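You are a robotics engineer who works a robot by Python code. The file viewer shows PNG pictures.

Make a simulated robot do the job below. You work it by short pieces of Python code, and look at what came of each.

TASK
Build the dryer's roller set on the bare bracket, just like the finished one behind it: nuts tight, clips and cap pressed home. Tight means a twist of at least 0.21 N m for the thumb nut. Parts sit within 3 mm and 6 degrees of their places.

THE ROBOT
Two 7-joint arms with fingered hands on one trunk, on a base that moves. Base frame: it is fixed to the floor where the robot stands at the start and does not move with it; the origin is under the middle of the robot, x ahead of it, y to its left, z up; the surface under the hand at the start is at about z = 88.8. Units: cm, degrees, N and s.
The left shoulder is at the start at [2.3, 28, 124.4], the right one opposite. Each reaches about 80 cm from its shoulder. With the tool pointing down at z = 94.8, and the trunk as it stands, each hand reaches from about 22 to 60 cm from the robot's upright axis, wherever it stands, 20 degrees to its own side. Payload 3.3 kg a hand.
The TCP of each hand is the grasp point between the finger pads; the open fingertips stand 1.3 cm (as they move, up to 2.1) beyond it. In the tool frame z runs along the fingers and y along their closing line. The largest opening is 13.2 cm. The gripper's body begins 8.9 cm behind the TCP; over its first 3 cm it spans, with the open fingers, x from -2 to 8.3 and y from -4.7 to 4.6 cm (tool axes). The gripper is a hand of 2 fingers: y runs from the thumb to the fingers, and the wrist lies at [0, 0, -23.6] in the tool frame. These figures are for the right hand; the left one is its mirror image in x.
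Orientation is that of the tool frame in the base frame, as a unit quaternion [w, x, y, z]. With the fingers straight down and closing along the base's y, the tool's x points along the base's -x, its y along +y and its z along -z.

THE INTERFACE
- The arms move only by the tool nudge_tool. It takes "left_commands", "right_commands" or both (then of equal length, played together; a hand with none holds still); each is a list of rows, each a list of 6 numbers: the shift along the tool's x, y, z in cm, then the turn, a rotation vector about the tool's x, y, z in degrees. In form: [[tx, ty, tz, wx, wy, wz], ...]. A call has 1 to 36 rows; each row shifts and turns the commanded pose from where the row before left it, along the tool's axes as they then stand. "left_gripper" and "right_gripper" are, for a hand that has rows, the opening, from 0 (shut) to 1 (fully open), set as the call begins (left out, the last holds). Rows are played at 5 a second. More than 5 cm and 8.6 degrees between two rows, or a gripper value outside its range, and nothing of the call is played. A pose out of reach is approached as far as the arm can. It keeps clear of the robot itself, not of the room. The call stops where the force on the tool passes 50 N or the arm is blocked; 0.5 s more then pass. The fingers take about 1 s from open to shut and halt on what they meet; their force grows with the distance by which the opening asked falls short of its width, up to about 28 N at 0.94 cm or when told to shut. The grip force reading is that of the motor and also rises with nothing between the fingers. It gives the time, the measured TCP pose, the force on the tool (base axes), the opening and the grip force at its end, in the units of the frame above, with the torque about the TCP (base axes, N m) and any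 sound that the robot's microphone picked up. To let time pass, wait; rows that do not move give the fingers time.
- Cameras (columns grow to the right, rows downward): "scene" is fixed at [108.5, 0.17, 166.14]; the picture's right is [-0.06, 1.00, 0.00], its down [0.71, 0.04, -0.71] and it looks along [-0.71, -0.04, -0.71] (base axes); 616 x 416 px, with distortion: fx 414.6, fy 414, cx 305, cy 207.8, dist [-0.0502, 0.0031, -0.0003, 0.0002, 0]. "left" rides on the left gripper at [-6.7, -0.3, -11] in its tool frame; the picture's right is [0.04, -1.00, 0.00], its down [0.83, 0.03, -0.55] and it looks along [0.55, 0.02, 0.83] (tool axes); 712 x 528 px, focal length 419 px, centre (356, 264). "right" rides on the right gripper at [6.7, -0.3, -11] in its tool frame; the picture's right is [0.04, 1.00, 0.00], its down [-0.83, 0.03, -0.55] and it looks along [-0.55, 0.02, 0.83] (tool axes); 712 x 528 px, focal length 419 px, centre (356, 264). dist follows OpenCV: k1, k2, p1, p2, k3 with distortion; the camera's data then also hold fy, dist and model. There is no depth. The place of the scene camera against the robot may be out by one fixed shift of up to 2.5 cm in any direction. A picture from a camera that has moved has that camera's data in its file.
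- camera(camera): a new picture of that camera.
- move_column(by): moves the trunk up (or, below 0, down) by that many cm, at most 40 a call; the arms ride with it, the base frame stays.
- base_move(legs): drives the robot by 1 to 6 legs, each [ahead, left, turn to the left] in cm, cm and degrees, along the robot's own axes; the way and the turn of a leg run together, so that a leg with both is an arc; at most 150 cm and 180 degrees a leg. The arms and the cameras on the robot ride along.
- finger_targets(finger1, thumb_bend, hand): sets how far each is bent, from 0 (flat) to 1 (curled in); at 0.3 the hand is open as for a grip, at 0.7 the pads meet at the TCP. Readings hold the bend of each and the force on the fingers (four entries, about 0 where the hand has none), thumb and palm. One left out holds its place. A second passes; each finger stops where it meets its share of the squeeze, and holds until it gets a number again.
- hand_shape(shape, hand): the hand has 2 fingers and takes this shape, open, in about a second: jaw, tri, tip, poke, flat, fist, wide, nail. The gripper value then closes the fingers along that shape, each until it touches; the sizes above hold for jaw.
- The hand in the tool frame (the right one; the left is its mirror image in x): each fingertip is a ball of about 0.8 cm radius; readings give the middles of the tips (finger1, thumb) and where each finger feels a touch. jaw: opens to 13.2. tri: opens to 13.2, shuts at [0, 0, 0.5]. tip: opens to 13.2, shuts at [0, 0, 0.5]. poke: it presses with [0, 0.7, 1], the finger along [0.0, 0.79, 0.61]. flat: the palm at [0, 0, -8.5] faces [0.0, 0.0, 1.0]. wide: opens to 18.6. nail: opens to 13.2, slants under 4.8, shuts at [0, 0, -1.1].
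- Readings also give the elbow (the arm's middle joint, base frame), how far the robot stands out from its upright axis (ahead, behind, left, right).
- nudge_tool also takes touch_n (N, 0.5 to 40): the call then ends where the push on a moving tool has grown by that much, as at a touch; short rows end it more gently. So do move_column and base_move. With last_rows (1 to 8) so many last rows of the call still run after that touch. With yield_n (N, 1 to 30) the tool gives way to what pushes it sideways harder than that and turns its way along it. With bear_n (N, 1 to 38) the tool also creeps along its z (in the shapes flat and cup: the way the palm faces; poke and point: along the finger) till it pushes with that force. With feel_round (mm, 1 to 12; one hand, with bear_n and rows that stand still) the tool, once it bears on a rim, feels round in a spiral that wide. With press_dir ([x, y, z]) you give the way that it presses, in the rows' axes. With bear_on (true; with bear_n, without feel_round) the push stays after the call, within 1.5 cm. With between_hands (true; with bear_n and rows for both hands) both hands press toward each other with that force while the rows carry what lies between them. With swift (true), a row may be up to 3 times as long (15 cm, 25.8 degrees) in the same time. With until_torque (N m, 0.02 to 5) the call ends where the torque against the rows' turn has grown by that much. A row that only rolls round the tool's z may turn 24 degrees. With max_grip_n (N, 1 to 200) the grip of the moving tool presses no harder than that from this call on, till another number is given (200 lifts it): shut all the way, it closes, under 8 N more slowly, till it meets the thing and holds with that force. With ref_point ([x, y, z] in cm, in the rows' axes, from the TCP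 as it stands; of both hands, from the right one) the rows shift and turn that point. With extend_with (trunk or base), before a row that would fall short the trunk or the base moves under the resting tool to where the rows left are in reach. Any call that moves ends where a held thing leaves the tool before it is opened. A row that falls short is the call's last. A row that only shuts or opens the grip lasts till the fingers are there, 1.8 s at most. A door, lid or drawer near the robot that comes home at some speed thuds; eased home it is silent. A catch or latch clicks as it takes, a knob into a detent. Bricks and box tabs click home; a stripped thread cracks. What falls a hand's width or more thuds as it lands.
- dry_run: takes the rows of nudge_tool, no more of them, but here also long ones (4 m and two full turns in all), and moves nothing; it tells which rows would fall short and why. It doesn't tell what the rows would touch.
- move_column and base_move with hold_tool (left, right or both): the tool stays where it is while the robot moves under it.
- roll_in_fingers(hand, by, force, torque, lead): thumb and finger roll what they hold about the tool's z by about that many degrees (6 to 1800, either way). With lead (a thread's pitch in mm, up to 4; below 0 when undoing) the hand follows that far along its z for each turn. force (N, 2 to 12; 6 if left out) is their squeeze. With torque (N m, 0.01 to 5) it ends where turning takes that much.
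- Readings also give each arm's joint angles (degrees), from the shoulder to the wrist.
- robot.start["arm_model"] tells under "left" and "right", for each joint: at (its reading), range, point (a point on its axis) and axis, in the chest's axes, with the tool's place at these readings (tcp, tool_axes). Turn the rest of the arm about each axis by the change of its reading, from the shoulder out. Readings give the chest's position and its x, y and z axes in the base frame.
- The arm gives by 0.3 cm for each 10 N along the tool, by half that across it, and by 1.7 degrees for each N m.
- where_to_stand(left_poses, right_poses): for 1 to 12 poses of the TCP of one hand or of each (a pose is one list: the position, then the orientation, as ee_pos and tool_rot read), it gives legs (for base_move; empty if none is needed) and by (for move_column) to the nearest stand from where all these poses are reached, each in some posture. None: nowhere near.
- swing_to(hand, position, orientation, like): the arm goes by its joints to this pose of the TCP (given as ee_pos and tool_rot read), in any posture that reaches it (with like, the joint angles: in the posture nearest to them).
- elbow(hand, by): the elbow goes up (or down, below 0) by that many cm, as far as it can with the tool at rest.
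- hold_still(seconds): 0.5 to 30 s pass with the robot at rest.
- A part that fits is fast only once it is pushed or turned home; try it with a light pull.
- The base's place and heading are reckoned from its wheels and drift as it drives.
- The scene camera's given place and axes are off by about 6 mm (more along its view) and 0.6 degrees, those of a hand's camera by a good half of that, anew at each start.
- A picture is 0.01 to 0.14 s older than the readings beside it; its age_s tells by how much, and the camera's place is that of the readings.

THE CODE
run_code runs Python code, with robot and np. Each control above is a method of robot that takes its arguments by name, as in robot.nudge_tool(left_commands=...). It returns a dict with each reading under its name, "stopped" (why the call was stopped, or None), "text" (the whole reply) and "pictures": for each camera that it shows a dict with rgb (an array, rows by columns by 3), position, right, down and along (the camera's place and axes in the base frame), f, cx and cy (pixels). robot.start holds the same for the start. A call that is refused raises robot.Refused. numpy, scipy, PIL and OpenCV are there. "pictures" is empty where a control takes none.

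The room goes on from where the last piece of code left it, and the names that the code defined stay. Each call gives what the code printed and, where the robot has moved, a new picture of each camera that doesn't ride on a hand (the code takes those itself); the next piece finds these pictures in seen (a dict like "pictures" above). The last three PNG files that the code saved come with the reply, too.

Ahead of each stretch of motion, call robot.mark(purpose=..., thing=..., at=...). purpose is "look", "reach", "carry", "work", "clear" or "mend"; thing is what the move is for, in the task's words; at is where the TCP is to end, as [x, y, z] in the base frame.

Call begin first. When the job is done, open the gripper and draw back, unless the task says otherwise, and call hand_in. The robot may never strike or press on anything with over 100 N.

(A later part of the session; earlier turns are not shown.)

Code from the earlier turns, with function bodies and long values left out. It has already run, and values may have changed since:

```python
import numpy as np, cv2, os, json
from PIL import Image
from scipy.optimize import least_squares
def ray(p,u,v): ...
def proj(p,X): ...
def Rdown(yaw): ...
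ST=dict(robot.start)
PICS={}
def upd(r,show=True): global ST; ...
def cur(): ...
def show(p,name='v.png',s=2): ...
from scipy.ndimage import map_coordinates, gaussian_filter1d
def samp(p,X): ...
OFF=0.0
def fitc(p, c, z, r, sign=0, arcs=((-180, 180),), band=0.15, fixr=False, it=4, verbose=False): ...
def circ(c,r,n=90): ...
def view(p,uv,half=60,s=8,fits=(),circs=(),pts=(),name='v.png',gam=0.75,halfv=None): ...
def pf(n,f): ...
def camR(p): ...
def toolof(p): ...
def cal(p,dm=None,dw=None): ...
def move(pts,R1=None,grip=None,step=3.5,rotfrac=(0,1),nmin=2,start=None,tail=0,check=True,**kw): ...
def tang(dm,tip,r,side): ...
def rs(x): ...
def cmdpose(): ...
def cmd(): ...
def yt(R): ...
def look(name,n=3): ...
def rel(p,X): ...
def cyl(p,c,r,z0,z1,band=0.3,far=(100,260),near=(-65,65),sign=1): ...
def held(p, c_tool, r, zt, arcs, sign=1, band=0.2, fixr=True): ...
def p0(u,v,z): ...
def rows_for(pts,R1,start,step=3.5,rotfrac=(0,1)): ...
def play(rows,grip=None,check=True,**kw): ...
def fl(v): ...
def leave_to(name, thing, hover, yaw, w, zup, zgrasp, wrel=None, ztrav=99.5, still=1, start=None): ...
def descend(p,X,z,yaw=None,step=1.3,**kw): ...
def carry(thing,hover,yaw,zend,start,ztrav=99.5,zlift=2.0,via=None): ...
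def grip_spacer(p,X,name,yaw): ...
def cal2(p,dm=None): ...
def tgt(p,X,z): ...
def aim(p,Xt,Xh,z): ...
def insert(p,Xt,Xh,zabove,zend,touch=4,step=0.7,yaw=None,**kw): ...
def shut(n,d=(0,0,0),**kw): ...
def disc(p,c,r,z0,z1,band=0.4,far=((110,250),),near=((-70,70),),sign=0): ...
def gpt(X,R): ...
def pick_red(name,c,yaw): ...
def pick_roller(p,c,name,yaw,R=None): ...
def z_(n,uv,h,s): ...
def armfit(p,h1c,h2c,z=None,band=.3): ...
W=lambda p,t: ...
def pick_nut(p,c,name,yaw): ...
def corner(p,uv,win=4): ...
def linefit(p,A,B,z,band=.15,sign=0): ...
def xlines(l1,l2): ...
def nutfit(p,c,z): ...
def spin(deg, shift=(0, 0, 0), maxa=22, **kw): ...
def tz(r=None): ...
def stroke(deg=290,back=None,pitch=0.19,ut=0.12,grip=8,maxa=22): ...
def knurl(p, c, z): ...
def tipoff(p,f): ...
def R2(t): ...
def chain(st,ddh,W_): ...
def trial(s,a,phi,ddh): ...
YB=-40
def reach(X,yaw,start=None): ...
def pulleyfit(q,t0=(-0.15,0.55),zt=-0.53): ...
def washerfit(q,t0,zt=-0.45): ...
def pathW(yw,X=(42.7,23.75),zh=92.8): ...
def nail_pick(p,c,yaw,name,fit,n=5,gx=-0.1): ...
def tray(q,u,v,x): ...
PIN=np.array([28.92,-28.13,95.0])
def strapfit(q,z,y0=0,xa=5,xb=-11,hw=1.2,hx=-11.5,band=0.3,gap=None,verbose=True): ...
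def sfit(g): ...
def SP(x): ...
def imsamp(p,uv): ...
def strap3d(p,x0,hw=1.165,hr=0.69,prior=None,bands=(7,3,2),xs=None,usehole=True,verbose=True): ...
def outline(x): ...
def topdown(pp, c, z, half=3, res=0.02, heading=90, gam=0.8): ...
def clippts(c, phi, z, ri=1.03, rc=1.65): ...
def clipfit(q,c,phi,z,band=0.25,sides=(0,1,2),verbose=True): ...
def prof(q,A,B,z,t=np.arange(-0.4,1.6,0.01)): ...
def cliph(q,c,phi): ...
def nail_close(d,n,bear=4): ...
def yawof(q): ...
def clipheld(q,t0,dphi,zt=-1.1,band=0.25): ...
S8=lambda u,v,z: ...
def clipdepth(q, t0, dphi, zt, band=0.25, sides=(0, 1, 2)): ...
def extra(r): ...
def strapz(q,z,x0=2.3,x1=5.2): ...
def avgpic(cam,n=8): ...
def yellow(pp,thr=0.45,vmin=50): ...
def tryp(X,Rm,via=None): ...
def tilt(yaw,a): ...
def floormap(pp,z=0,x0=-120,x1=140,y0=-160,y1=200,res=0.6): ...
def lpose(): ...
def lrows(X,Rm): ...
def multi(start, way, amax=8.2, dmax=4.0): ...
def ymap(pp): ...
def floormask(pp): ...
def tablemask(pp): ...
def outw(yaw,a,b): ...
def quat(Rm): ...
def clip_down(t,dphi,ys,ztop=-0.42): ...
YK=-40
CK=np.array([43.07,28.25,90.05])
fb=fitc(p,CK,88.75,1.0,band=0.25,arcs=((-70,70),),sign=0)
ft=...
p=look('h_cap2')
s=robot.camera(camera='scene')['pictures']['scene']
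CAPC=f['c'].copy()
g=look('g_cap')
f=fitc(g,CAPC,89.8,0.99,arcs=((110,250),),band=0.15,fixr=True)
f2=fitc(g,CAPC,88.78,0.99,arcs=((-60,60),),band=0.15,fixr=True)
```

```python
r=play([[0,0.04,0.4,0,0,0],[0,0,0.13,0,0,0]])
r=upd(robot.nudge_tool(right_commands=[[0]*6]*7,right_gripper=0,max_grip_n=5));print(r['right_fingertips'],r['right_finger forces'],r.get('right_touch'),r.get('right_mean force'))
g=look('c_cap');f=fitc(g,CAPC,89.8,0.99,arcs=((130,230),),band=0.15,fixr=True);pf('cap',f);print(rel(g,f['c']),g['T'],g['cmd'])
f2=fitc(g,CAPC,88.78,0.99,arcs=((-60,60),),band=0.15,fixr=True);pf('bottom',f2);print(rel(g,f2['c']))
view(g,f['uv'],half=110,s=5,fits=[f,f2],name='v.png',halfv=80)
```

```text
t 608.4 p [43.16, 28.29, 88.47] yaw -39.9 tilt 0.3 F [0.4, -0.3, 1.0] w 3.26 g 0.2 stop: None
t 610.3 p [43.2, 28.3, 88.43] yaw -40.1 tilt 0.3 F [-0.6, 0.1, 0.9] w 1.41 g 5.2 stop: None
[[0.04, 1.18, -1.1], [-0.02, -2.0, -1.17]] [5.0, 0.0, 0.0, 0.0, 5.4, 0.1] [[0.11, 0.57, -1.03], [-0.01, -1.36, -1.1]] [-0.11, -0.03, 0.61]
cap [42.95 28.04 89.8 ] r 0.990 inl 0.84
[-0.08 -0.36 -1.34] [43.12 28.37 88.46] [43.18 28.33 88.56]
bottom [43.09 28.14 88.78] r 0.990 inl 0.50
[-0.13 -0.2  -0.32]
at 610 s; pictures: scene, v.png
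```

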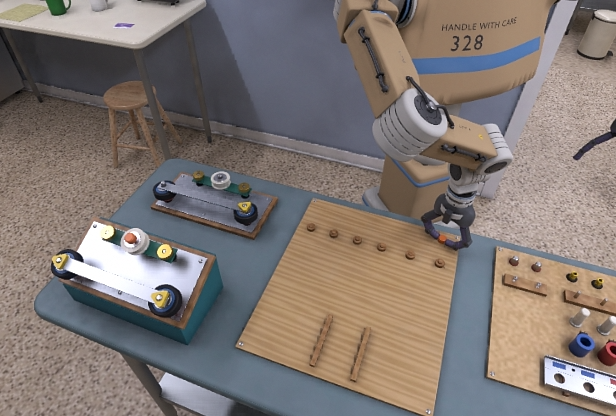

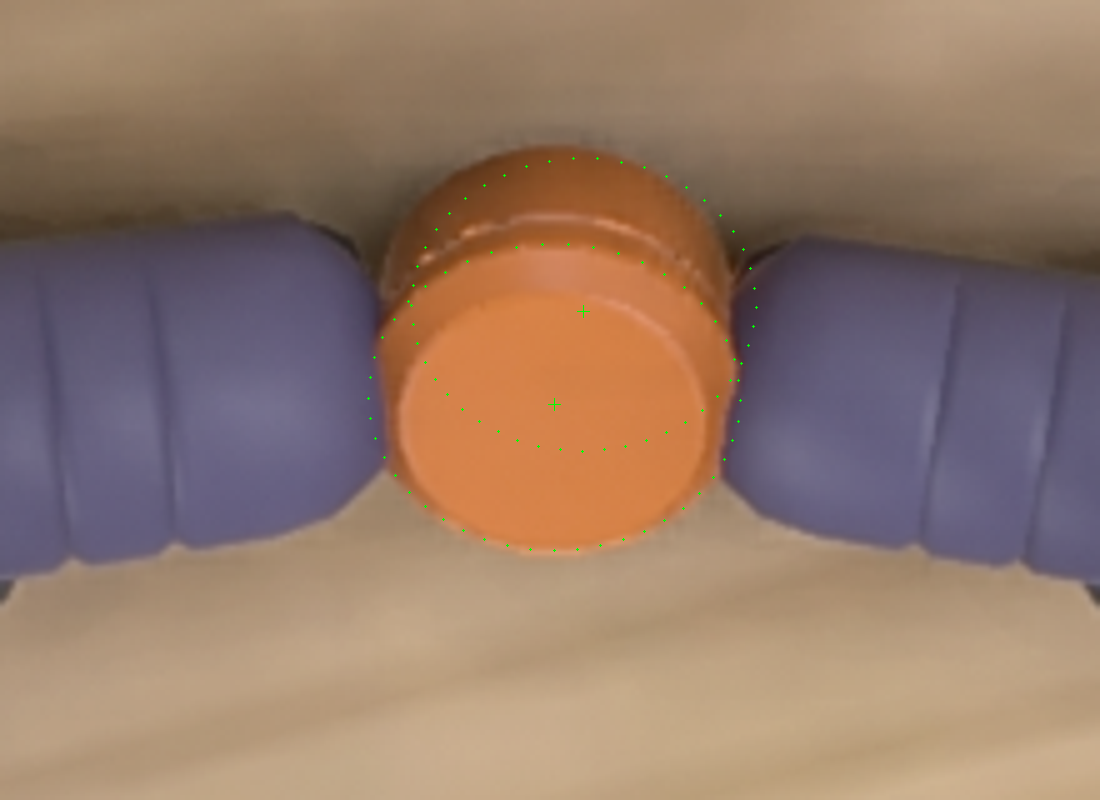

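```python
robot.mark(purpose='carry',thing='orange cap',at=fl([28.92,-28.13,94.0]))
r=play([[0,0,-0.5,0,0,0],[0,0,-0.8,0,0,0],[0,0,-0.6,0,0,0]]);print(r['right_fingertips'],r['right_finger forces'],r.get('right_touch'))
def capfit(g,t0=(-0.08,-0.37),zb=-0.30):
    ft=held(g,t0,0.80,zb-1.2,((-180,180),),sign=0,band=0.08,fixr=False)
    fs=held(g,t0,0.99,zb-1.03,((130,230),),sign=0,band=0.12)
    fb=held(g,t0,0.99,zb,((-55,55),),sign=0,band=0.12)
    for n,f in (('top',ft),('shoulder',fs),('bottom',fb)): print(n,np.round(f['t'],2),'r %.3f inl %.2f'%(f['r'],f['inl']))
    return ft,fs,fb
capfit(g)
g2=look('l_cap');F=capfit(g2);view(g2,F[1]['uv'],half=110,s=5,fits=F,name='v.png',halfv=80)
```

```text
t 611.3 p [43.19, 28.4, 90.48] yaw -40.1 tilt 0.3 F [0.5, -0.2, -0.4] w 1.35 g 5.2 stop: None
[[0.04, 1.18, -1.1], [0.05, -1.97, -1.09]] [5.1, 0.0, 0.0, 0.0, 5.0, 0.0] [[0.1, 0.57, -1.06], [-0.04, -1.28, -1.19]]
top [-0.11 -0.36 -1.5 ] r 0.824 inl 0.74
shoulder [-0.08 -0.36 -1.33] r 0.990 inl 0.84
bottom [-0.07 -0.36 -0.3 ] r 0.990 inl 1.00
top [-0.1  -0.35 -1.5 ] r 0.830 inl 0.69
shoulder [-0.09 -0.34 -1.33] r 0.990 inl 1.00
bottom [-0.07 -0.35 -0.3 ] r 0.990 inl 1.00
at 611 s; pictures: scene, v.png
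```

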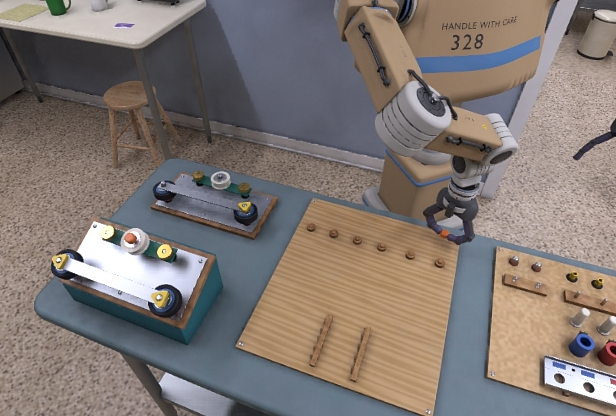

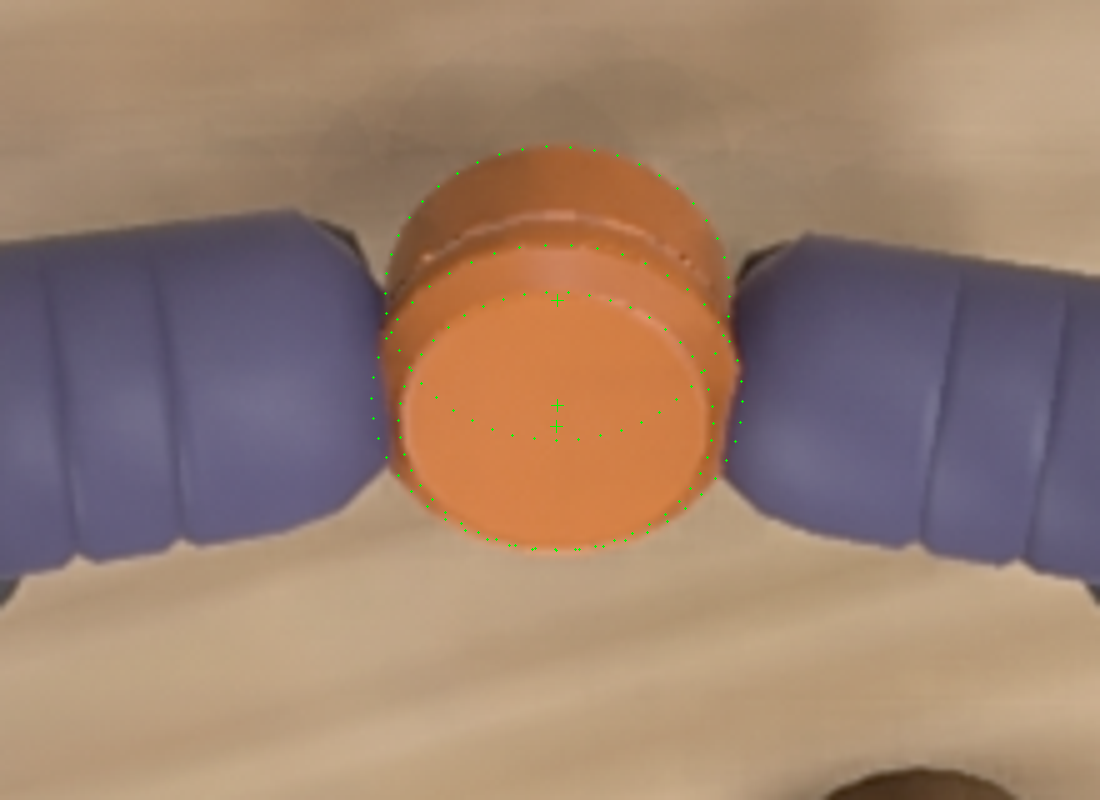

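```python
print(YB,YK,PIN,ST['right_joint angles'] if 'right_joint angles' in ST else [k for k in ST.keys()])
print([k for k in PICS.keys()][-40:])
CAPT=np.array([-0.08,-0.35,0])
for yw in (YK,YB,-25):
    h=np.r_[PIN[:2],96.2]-Rdown(yw)@CAPT
    rows=rows_for([g2['cmd']+[0.3,-1,2],[45,18,96],[44,3,97.7],[38,-17,98.3],[h[0]+1.5,h[1]+1.6,97.4],h],Rdown(yw),(g2['cmd'],g2['cmdR']),step=3.8,rotfrac=(0.1,0.9))
    r=robot.dry_run(right_commands=rows);print(yw,len(rows),r['text'][:300])
```

```text
-40 -40 [ 28.92 -28.13  95.  ] [73.9, 13.4, -112.4, 101.7, -66.8, -20.7, 152.3]
['d2_strap', 'g_strap4', 'g2_strap4', 'c_strap4', 'l_strap4', 'h_posts_strap', 'i_posts_strap', 's_posts_strap', 'o_strap', 'h_clip1', 'g_clip1', 'c_clip1', 'l_clip1', 'l_clip1b', 'h_postA_clip', 'm_clip1', 'h_clip1b', 'g_clip1b', 'c_clip1b', 'l_clip1c', 'h_postA_clip2', 's_postA_clip', 'p1_postA_clip', 'p2_postA_clip', 'p3_postA_clip', 'p4_postA_clip', 'search0', 'search1', 'h_clip2', 'g_clip2', 'c_clip2', 'l_clip2', 'h_postB_clip', 's_postB_clip', 'o_postB_clip', 'h_cap', 'h_cap2', 'g_cap', 'c_cap', 'l_cap']
-40 22 every row is in reach
right fingertips at the last pose, as now bent (base frame): [[29.8, -26.8, 97.3], [27.8, -29.3, 97.3]]
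-40 22 every row is in reach
right fingertips at the last pose, as now bent (base frame): [[29.8, -26.8, 97.3], [27.8, -29.3, 97.3]]
-25 22 every row is in reach
right fingertips at the last pose, as now bent (base frame): [[29.4, -26.6, 97.3], [28.1, -29.5, 97.3]]
at 611 s; pictures: scene
```

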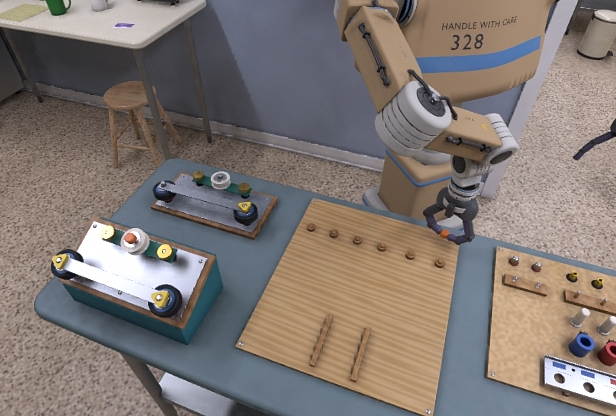

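```python
h=np.r_[PIN[:2],97.0]-Rdown(YK)@CAPT
rows=rows_for([g2['cmd']+[0.3,-1,2],[45,18,96],[44,3,97.9],[38,-17,98.6],[h[0]+1.5,h[1]+1.6,97.8],h],Rdown(YK),(g2['cmd'],g2['cmdR']),step=3.8,rotfrac=(0.1,0.9))
r=play(rows);print(r['right_fingertips'],r['right_finger forces'],r.get('right_touch'))
q=look('h_pin_cap');F=capfit(q);view(q,proj(q,np.r_[PIN[:2],95])[0],half=130,s=4,fits=F,name='v.png',halfv=110,pts=[PIN])
```

```text
t 616.7 p [29.04, -27.76, 96.98] yaw -40.0 tilt 0.2 F [1.3, 0.3, -0.9] w 1.33 g 5.2 stop: None
[[-0.03, 1.09, -1.08], [0.05, -1.97, -1.09]] [4.7, 0.0, 0.0, 0.0, 4.6, 0.1] [[0.02, 0.61, -1.13], [0.01, -1.32, -1.18]]
top [-0.22 -0.33 -1.5 ] r 0.848 inl 0.59
shoulder [-0.2  -0.35 -1.33] r 0.990 inl 0.76
bottom [-0.14 -0.34 -0.3 ] r 0.990 inl 1.00
at 617 s; pictures: scene, v.png
```

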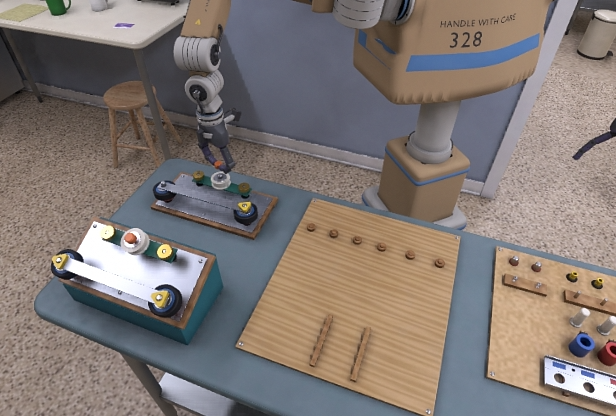

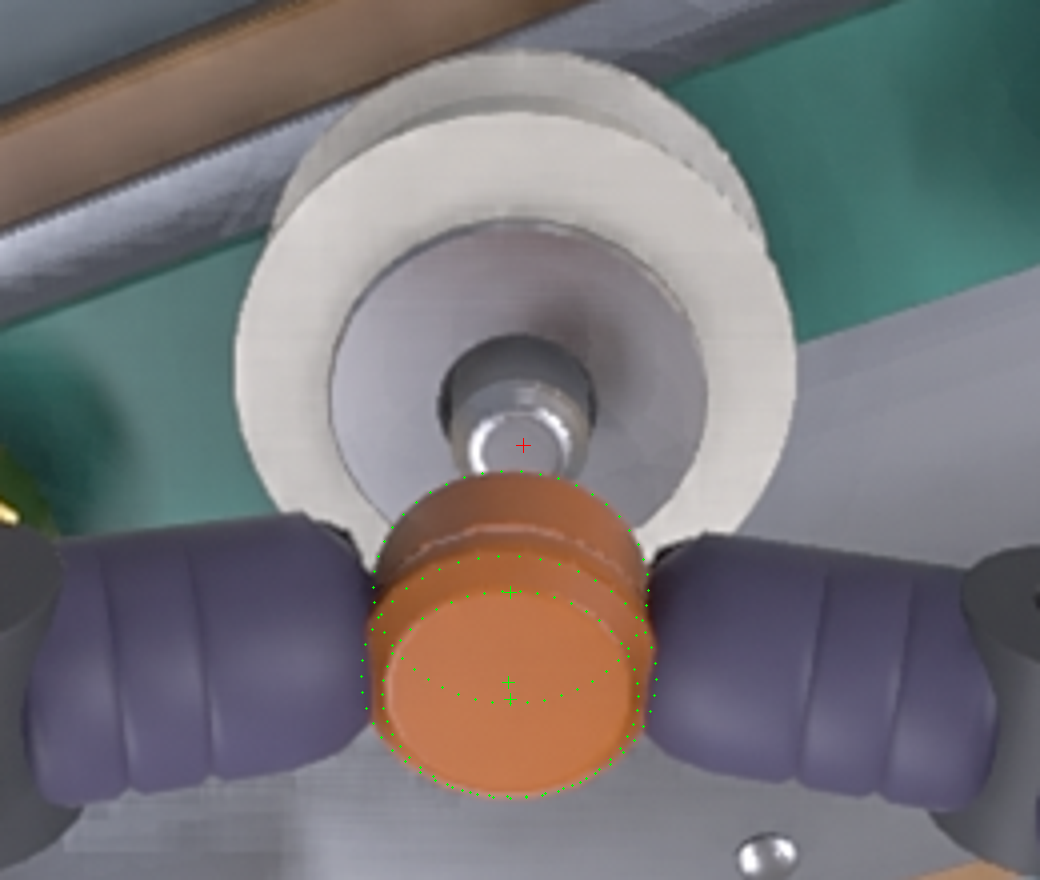

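```python
f1=fitc(q,PIN,93.85,2.4,arcs=((-110,110),),band=0.15);pf('pulley',f1)
f2=fitc(q,PIN,94.0,1.6,arcs=((-130,130),),band=0.12);pf('washer',f2)
f3=fitc(q,PIN,94.0,0.63,arcs=((-80,80),),band=0.1,sign=1);pf('washer hole',f3)
f4=fitc(q,PIN,95.0,0.3,arcs=((-100,100),),band=0.08,sign=1);pf('pin top',f4)
ft=held(q,(-0.2,-0.34),0.80,-1.5,((-180,180),),sign=0,band=0.06,fixr=False);print(ft['t'],ft['r'],ft['inl'])
for f in (f1,f2,f3,f4): print(np.round(rel(q,f['c']),2))
view(q,proj(q,np.r_[PIN[:2],95])[0]+[0,10],half=90,s=6,fits=[f1,f2,f3,f4,ft,F[2]],name='v.png',halfv=100)
print(q['T'],q['cmd'])
```

```text
pulley [ 28.93 -28.24  93.85] r 2.499 inl 0.98
washer [ 28.96 -28.21  94.  ] r 1.685 inl 0.83
washer hole [ 29.01 -28.26  94.  ] r 0.712 inl 1.00
pin top [ 28.97 -28.18  95.  ] r 0.341 inl 1.00
[-0.21 -0.31 -1.5 ] 0.8565936978746252 0.5888888888888889
[-0.21 -0.33  3.12]
[-0.21 -0.29  2.97]
[-0.28 -0.3   2.97]
[-0.2  -0.26  1.97]
[ 28.99 -27.84  96.97] [ 29.   -27.77  97.02]
at 617 s; pictures: v.png
```

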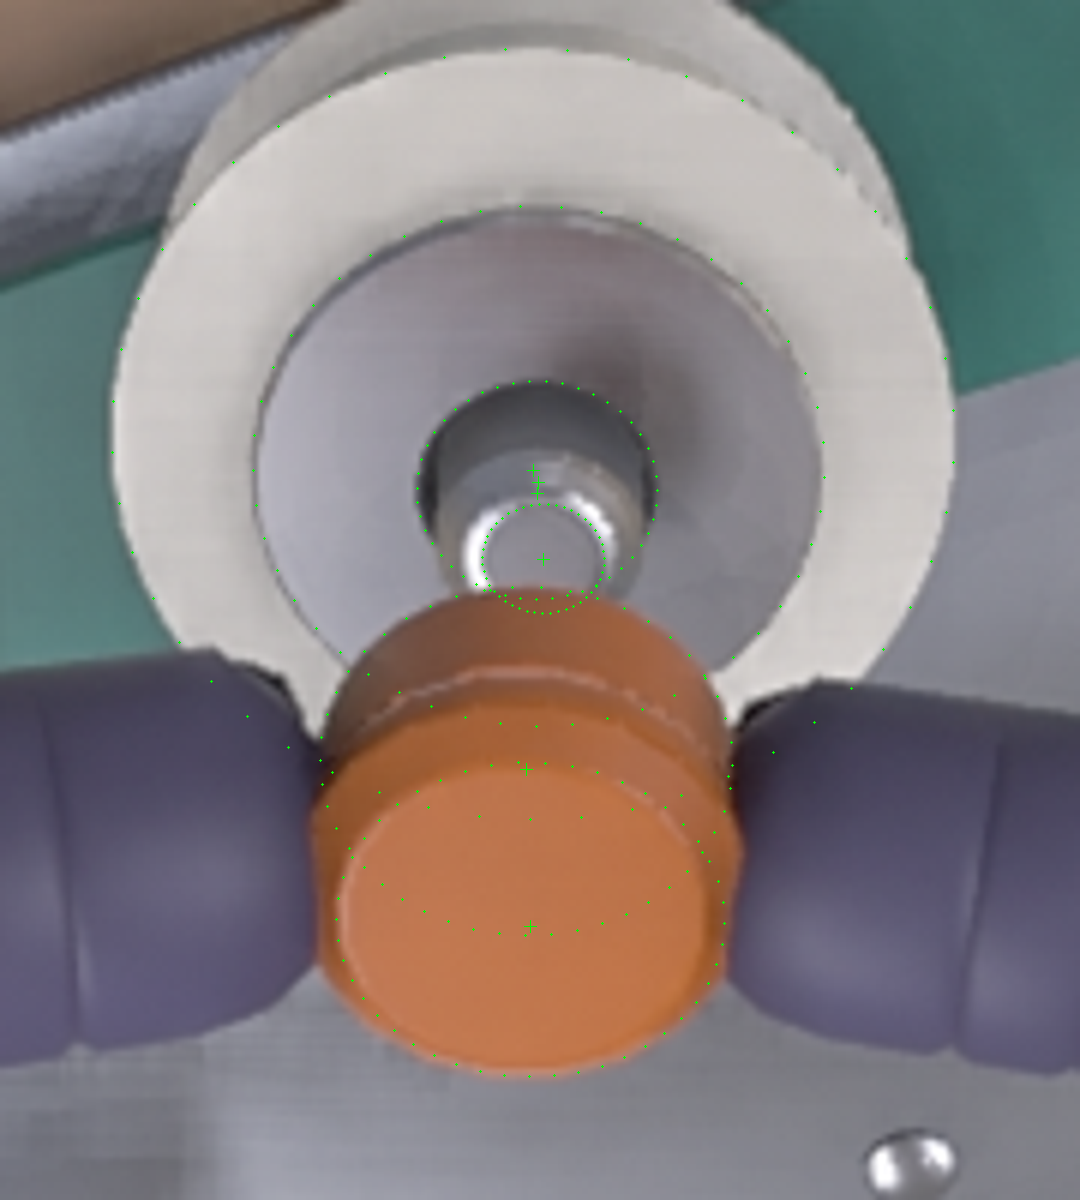

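```python
robot.mark(purpose='work',thing='orange cap',at=fl([29.04,-27.76,93.7]))
rows=[[-0.05,0.04,1.0,0,0,0],[0,0,0.9,0,0,0]]+[[0,0,0.3,0,0,0]]*3+[[0,0,0.13,0,0,0]]*6
r=play(rows,touch_n=7);extra(r);print(r['right_fingertips'],r['right_finger forces'],r.get('right_touch'))
q2=look('s_pin_cap');F=capfit(q2,(-0.2,-0.3));view(q2,F[1]['uv'],half=110,s=5,fits=F,name='v.png',halfv=100);print(q2['T'],q2['cmd'])
```

```text
t 619.8 p [28.9, -27.69, 93.58] yaw -40.0 tilt 0.3 F [-1.0, 1.0, 2.2] w 1.01 g 4.7 stop: None
[]
[[-0.06, 0.85, -1.21], [-0.01, -1.62, -1.21]] [1.7, 0.1, 0.0, 0.1, 1.9, 0.0] [[0.05, 1.13, -0.4], [0.05, -1.26, -0.39]]
top [-0.25 -0.36 -1.5 ] r 0.860 inl 0.50
shoulder [-0.48 -0.23 -1.33] r 0.990 inl 0.76
bottom [-0.36 -0.45 -0.3 ] r 0.990 inl 0.61
[ 28.98 -27.66  93.52] [ 29.03 -27.75  93.41]
at 620 s; pictures: scene, v.png
```

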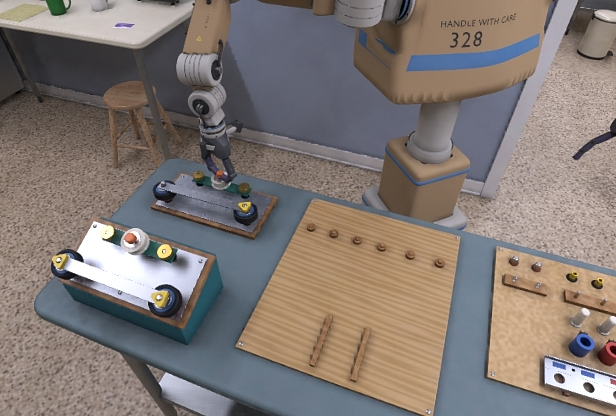

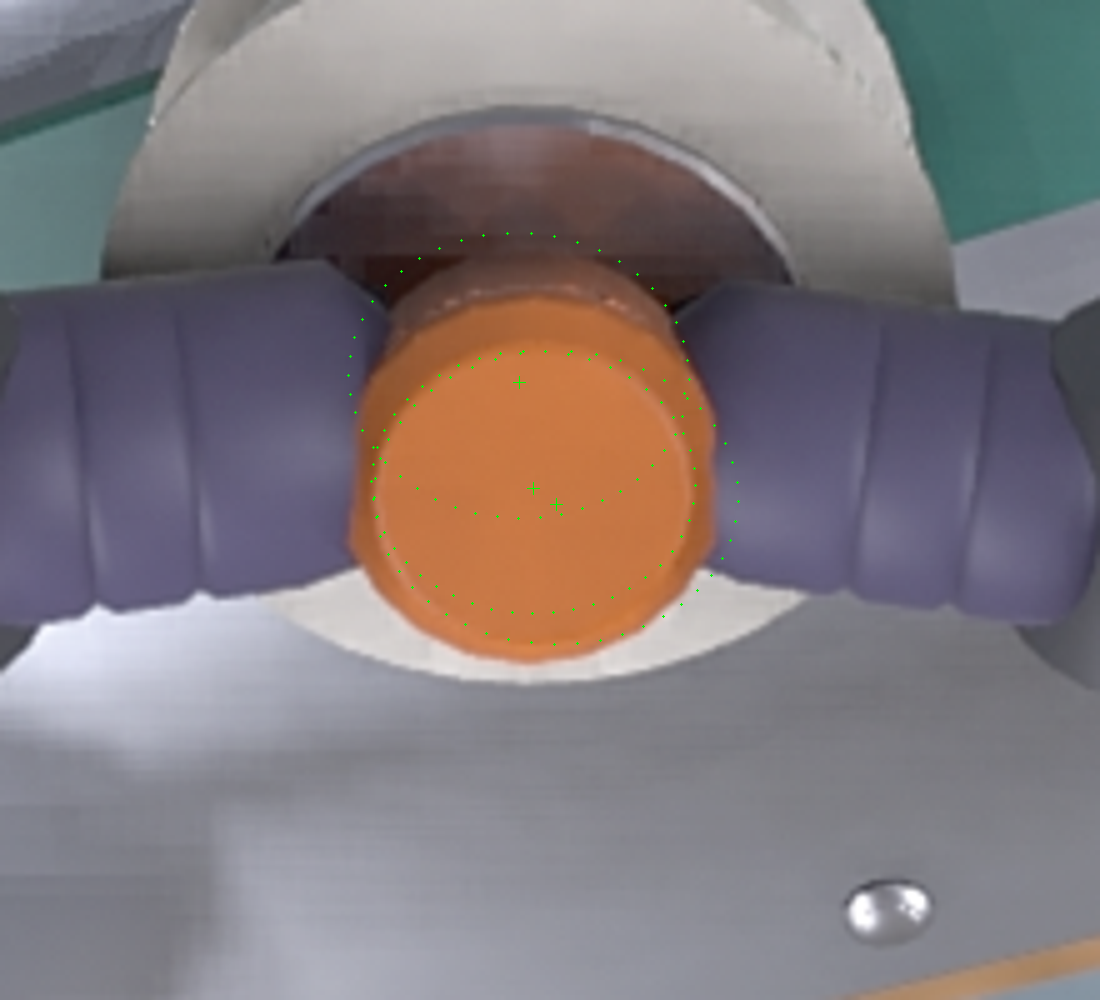

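```python
q3=look('s_pin_cap2',6)
uv=F[1]['uv']
a=view(q3,uv+[0,-15],half=70,s=8,name=None,halfv=70,gam=0.6);b=view(q,uv+[0,-15],half=70,s=8,name=None,halfv=70,gam=0.6)
Image.fromarray(np.concatenate([b,a],1)).save('v.png')
s=avgpic('scene',8);u=proj(s,np.r_[PIN[:2],95])[0];print(u)
Image.fromarray(s['rgb']).crop((190,150,260,200)).resize((1120,800),Image.BICUBIC).save('s.png')
print(r['text'])
```

```text
[214.4  180.78]
time: 619.8
left_ee_pos: [23.78, 71.9, 98.1]
left_tool_rot: [0.05, 0.916, -0.381, 0.118]
left_force: [-1.4, 0.7, 0.2]
left_wrist_torque: [0.0, -0.02, -0.01]
left_width: 13.16
left_grasp_force: 0.1
left_shape: jaw
left_bend: [0.3, 0.3]
left_finger forces: [0.1, 0.0, 0.0, 0.1, 0.1, 0.0]
left_fingertips: [[0.07, 7.39, 0.5], [-0.06, -7.58, 0.48]]
left_joint angles: [89.9, 69.5, -119.8, 119.0, -49.7, -7.6, -26.7]
left_elbow: [1.96, 83.99, 136.79]
right_ee_pos: [28.9, -27.69, 93.58]
right_tool_rot: [-0.001, 0.342, 0.94, -0.002]
right_force: [-1.0, 1.0, 2.2]
right_wrist_torque: [-0.06, -0.05, 0.0]
right_width: 1.01
right_grasp_force: 4.7
right_shape: nail
right_bend: [0.74, 0.54]
right_finger forces: [1.7, 0.1, 0.0, 0.1, 1.9, 0.0]
right_fingertips: [[-0.06, 0.85, -1.21], [-0.01, -1.62, -1.21]]
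right_touch: [[0.05, 1.13, -0.4], [0.05, -1.26, -0.39]]
right_joint angles: [81.9, 137.1, -133.1, 103.7, -41.3, -4.5, 27.3]
right_elbow: [16.78, -23.79, 139.36]
right joints allow a turn about the tool's z of: [150.0, -220.0]
trunk travel left (down, up): [-66.3, 9.8]
robot x, y, heading: [11.88, 28.54, 25.1]
stands out: [37.5, 29.7, 61.5, 64.0]
chest position: [11.89, 28.77, 138.38]
chest axes: [[0.9052, 0.4249, -0.002], [-0.4249, 0.9052, -0.0004], [0.0017, 0.0012, 1.0]]
at 620 s; pictures: scene, s.png
```

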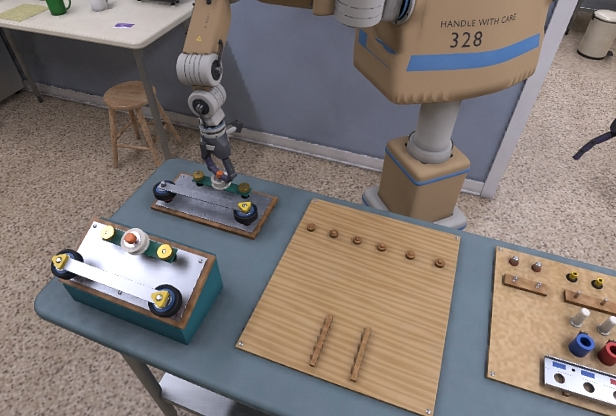

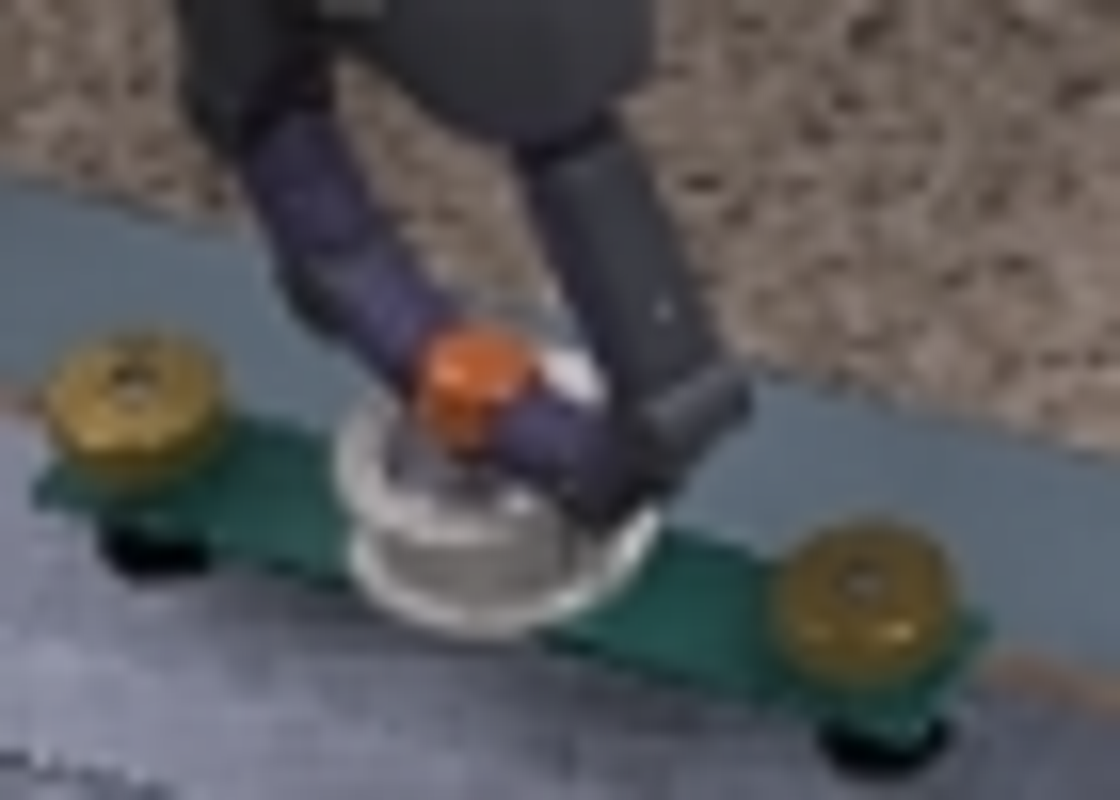

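```python
im=Image.fromarray(np.concatenate([b,a],1)).resize((1600,800),Image.BICUBIC);im.save('w.png')
view(q3,uv+[0,-15],half=55,s=10,name='w2.png',halfv=55,gam=0.5)
print(uv)
```

```text
[355.75 285.45]
at 620 s; pictures: w.png, w2.png
```

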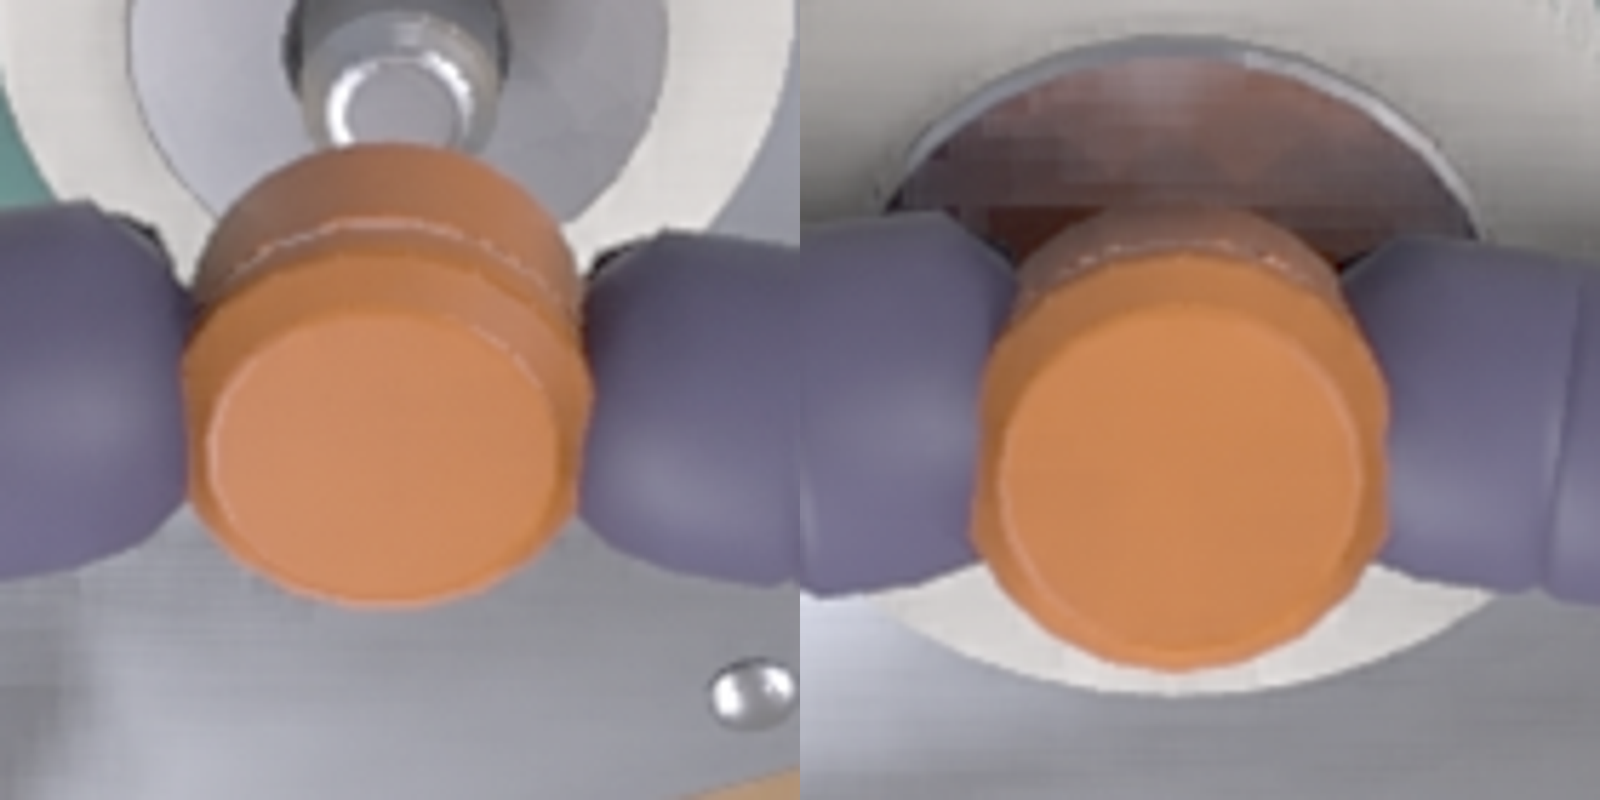

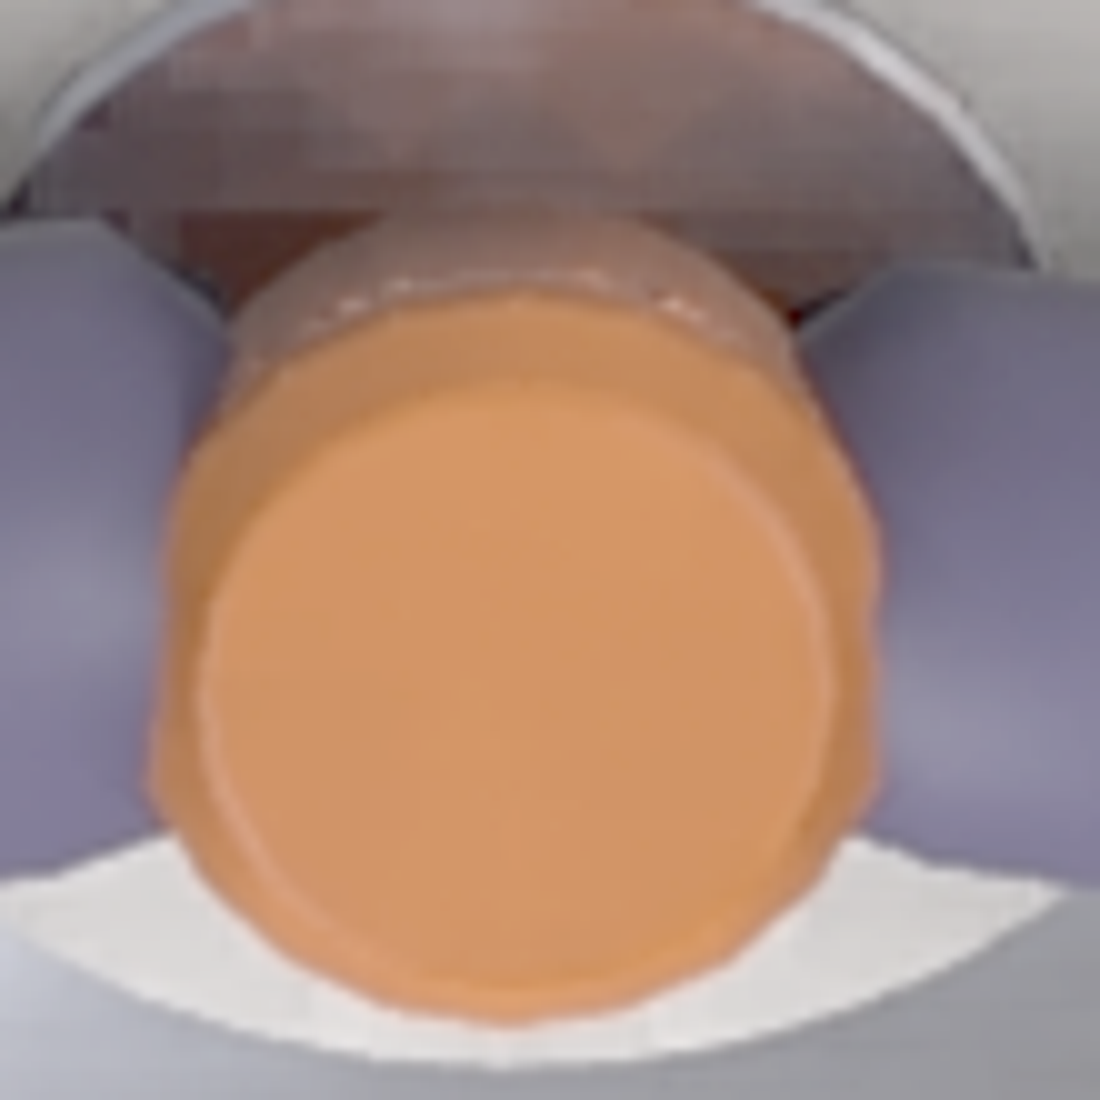

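```python
robot.mark(purpose='clear',thing='orange cap',at=fl([29.03,-27.75,93.7]))
r=play([[0,0,-0.15,0,0,0],[0,0,-0.1,0,0,0],[0]*6,[0]*6],grip=3.2/13.2);extra(r);print(r['right_fingertips'],r['right_finger forces'],r.get('right_touch'))
q4=look('o_pin_cap',4);view(q4,uv+[0,-15],half=90,s=6,name='w2.png',halfv=70,gam=0.6);print(q4['T'],q4['cmd'])
```

```text
t 621.0 p [29.18, -27.75, 93.73] yaw -40.0 tilt 0.3 F [-0.4, -0.8, 0.5] w 3.52 g 0.1 stop: None
[]
[[0.0, 2.34, -1.06], [-0.05, -2.48, -1.15]] [0.0, 0.0, 0.1, 0.0, 0.8, 0.0] [None, [0.38, -1.99, -0.29]]
[ 29.07 -27.72  93.72] [ 29.06 -27.73  93.67]
at 621 s; pictures: scene, w2.png
```

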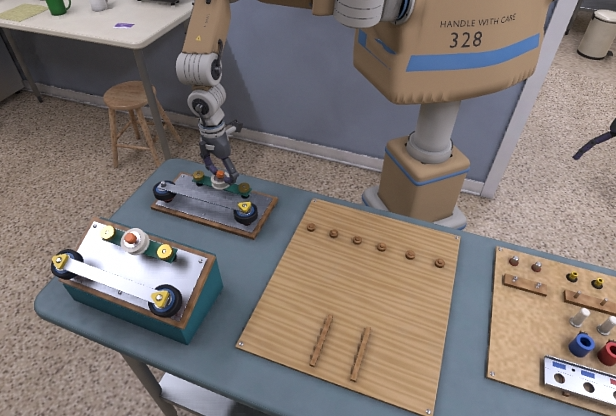

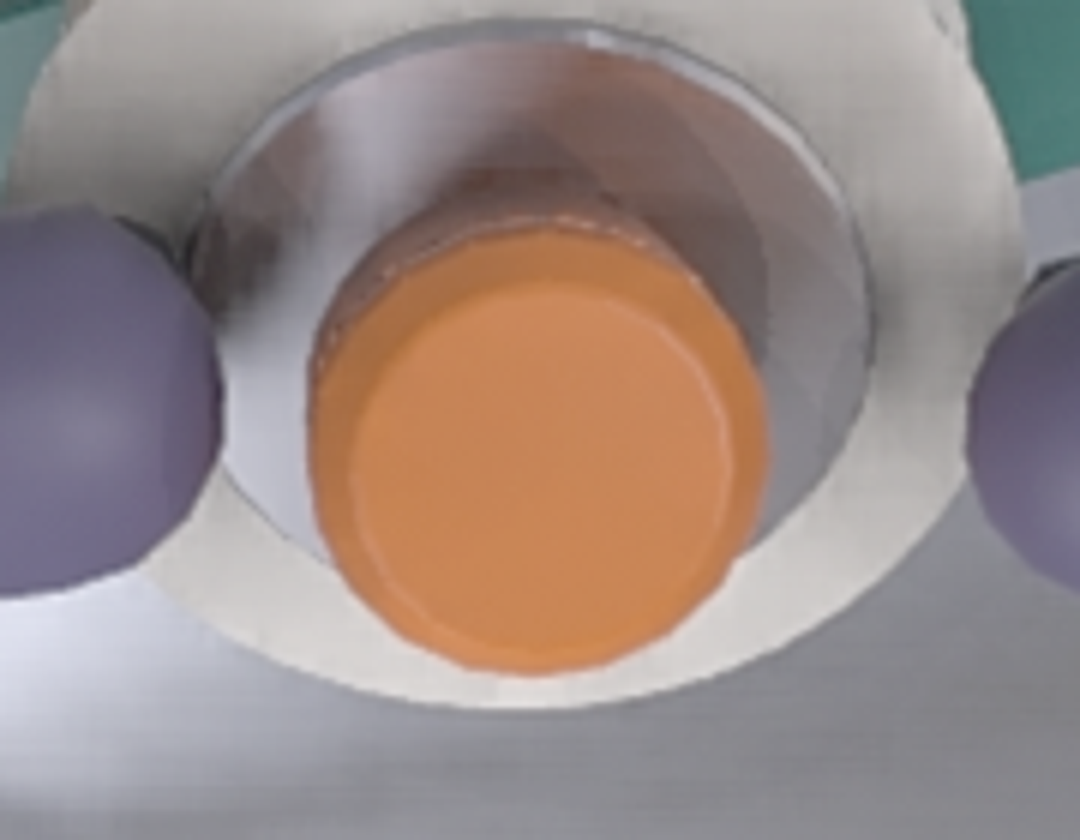

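```python
def circ3(c,n,r,N=90,a0=0,a1=360):
    n=n/np.linalg.norm(n);e1=np.cross([0,1,0],n);e1/=np.linalg.norm(e1);e2=np.cross(n,e1);a=np.radians(np.linspace(a0,a1,N))
    return np.array(c)+r*(np.cos(a)[:,None]*e1+np.sin(a)[:,None]*e2)
def edgepts(pic,X,C,band=0.08):
    U=X-C;U/=np.linalg.norm(U,axis=1)[:,None];t=np.arange(-band-0.04,band+0.04,0.005)
    P=X[:,None,:]+U[:,None,:]*t[None,:,None];I=samp(pic,P);G=np.linalg.norm(gaussian_filter1d(I,3,axis=1,order=1),axis=2);G[:,np.abs(t)>band]=0
    k=G.argmax(1);return P[np.arange(len(X)),k]
def capmodel(x):
    n=np.array([np.sin(x[3]),np.sin(x[4]),-np.sqrt(1-np.sin(x[3])**2-np.sin(x[4])**2)]);c=np.array(x[:3]);return c,n
def drawcap(pic,x,name,dims=(0.82,0.99,0.17,0.45,1.2),half=70,s=7):
    c,n=capmodel(x);Wd=lambda A:np.array([W(pic,a) for a in A])
    pts=np.concatenate([Wd(circ3(c,n,dims[0],48)),Wd(circ3(c-n*dims[2],n,dims[1],48)),Wd(circ3(c-n*dims[3],n,dims[1],16,120,240)),Wd(circ3(c-n*dims[4],n,dims[1],16,120,240))])
    u=proj(pic,W(pic,c))[0];A=view(pic,u+[0,-15],half=half,s=s,name=None,gam=0.6);u0,v0=int(u[0]-half),int(u[1]-15-half)
    for w in ((proj(pic,pts)-OFF-[u0,v0]+.5)*s-.5).round().astype(int): cv2.circle(A,tuple(int(v) for v in w),1,(0,255,0),-1)
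    Image.fromarray(A).save(name)
def raydist(pic,uvs,c,n,r):
    out=[]
    for u,v in uvs:
        o,d=ray(pic,u,v);o=rel(pic,o);d=pic['TR'].T@d;X=o+d*((c-o)@n)/(d@n);out.append(np.linalg.norm(X-c)-r)
    return np.array(out)
def fitcap(pic,x0,dims=(0.82,0.99,0.17,0.45,1.2),sh=((0,360),),it=4):
    x=np.array(x0,float);Wd=lambda A:np.array([W(pic,a) for a in A])
    for i in range(it):
        c,n=capmodel(x);b=0.1*0.7**i;sets=[]
        for off,r,arcs in ((0,dims[0],((0,360),)),(dims[2],dims[1],sh),(dims[4],dims[1],((140,220),))):
            X=np.concatenate([circ3(c-n*off,n,r,max(8,int((a1-a0)/6)),a0,a1) for a0,a1 in arcs]);sets.append((off,r,proj(pic,edgepts(pic,Wd(X),W(pic,c-n*off),b))))
        def res(x):
            c,n=capmodel(x);return np.concatenate([raydist(pic,u,c-n*off,n,r) for off,r,u in sets])
        s=least_squares(res,x,loss='cauchy',f_scale=0.015);x=s.x
    c,n=capmodel(x);print('top',np.round(c,2),'base',np.round(W(pic,c),2),'tilt x %.1f y %.1f'%tuple(np.degrees(x[3:])),'bottom',np.round(c-n*dims[4],2),'med',np.median(np.abs(s.fun)).round(3));return x
x0=fitcap(g2,[-0.1,-0.35,-1.5,0,0],sh=((130,230),));drawcap(g2,x0,'a.png')
x1=fitcap(q4,[0.3,-0.3,-2.3,0.33,0]);drawcap(q4,x1,'b.png')
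fw=fitc(q4,PIN,94.0,1.68,arcs=((-60,60),(-130,-80)),band=0.15,fixr=True);print(rel(q4,fw['c']),fw['inl'])
```

```text
top [ 0.01 -0.35 -1.66] base [42.9  28.1  92.08] tilt x -0.2 y -0.6 bottom [ 0.01 -0.34 -0.46] med 0.013
top [ 0.3  -0.29 -2.15] base [ 28.67 -27.74  95.87] tilt x 25.9 y -6.0 bottom [-0.23 -0.16 -1.07] med 0.022
[-0.3  -0.35 -0.28] 0.813953488372093
at 621 s; pictures: a.png, b.png
```

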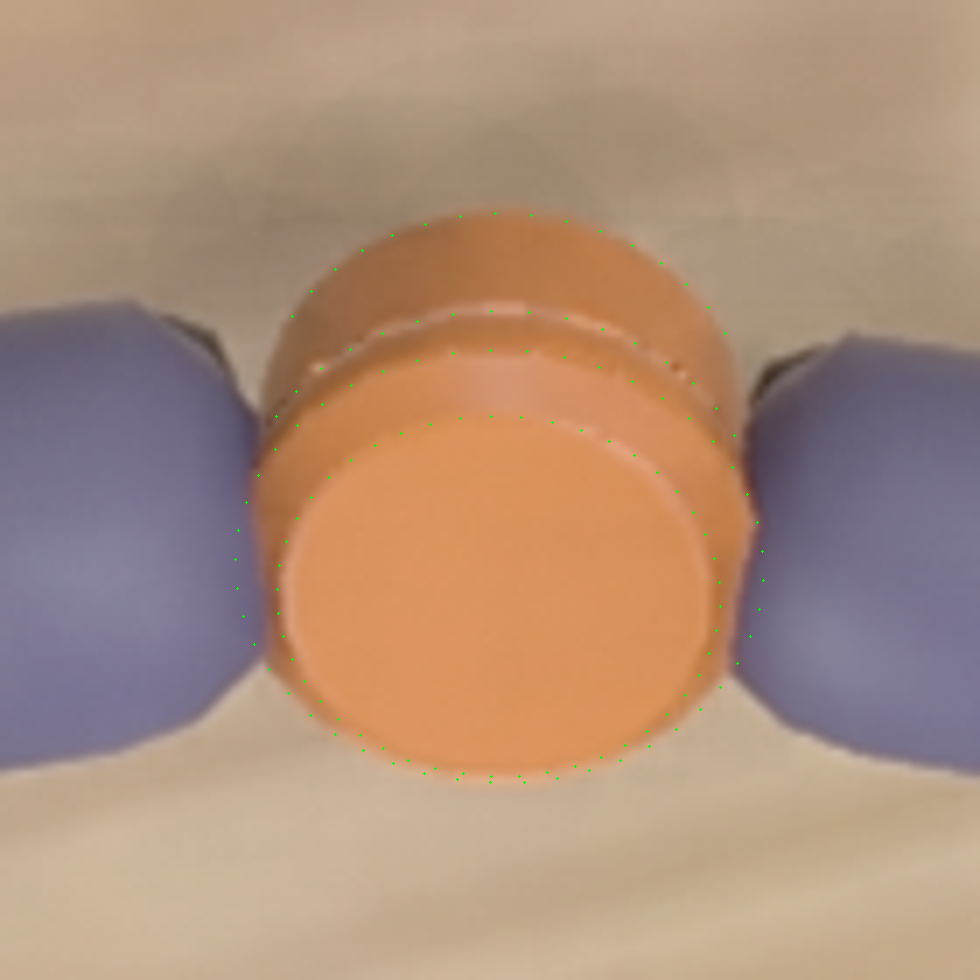

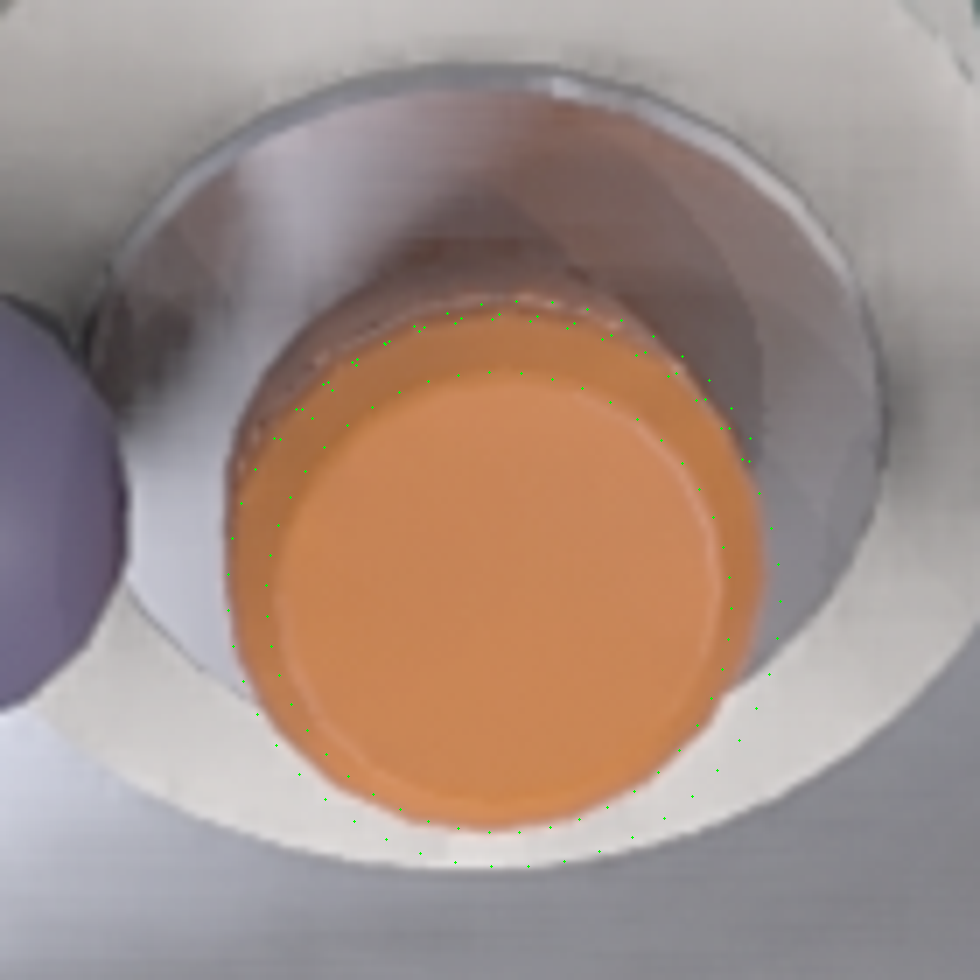

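```python
s=avgpic('scene',16)
box=(200,160,240,196)
Image.fromarray((255*(s['rgb']/255.)**0.7).astype(np.uint8)).crop(box).resize((1000,900),Image.LANCZOS).save('s.png')
box2=(112,222,152,258)
Image.fromarray((255*(s['rgb']/255.)**0.9).astype(np.uint8)).crop(box2).resize((1000,900),Image.LANCZOS).save('s2.png')
view(q4,proj(q4,W(q4,[0,-0.3,-1.5]))[0]+[0,-15],half=150,s=4,name='b.png',halfv=110,gam=0.55)
print(q4['position'],rel(q4,q4['position']),rel(g2,g2['position']))
```

```text
[ 23.94 -24.   104.23] [  6.32  -0.48 -10.5 ] [  6.32  -0.48 -10.5 ]
at 621 s; pictures: s.png, s2.png, b.png
```

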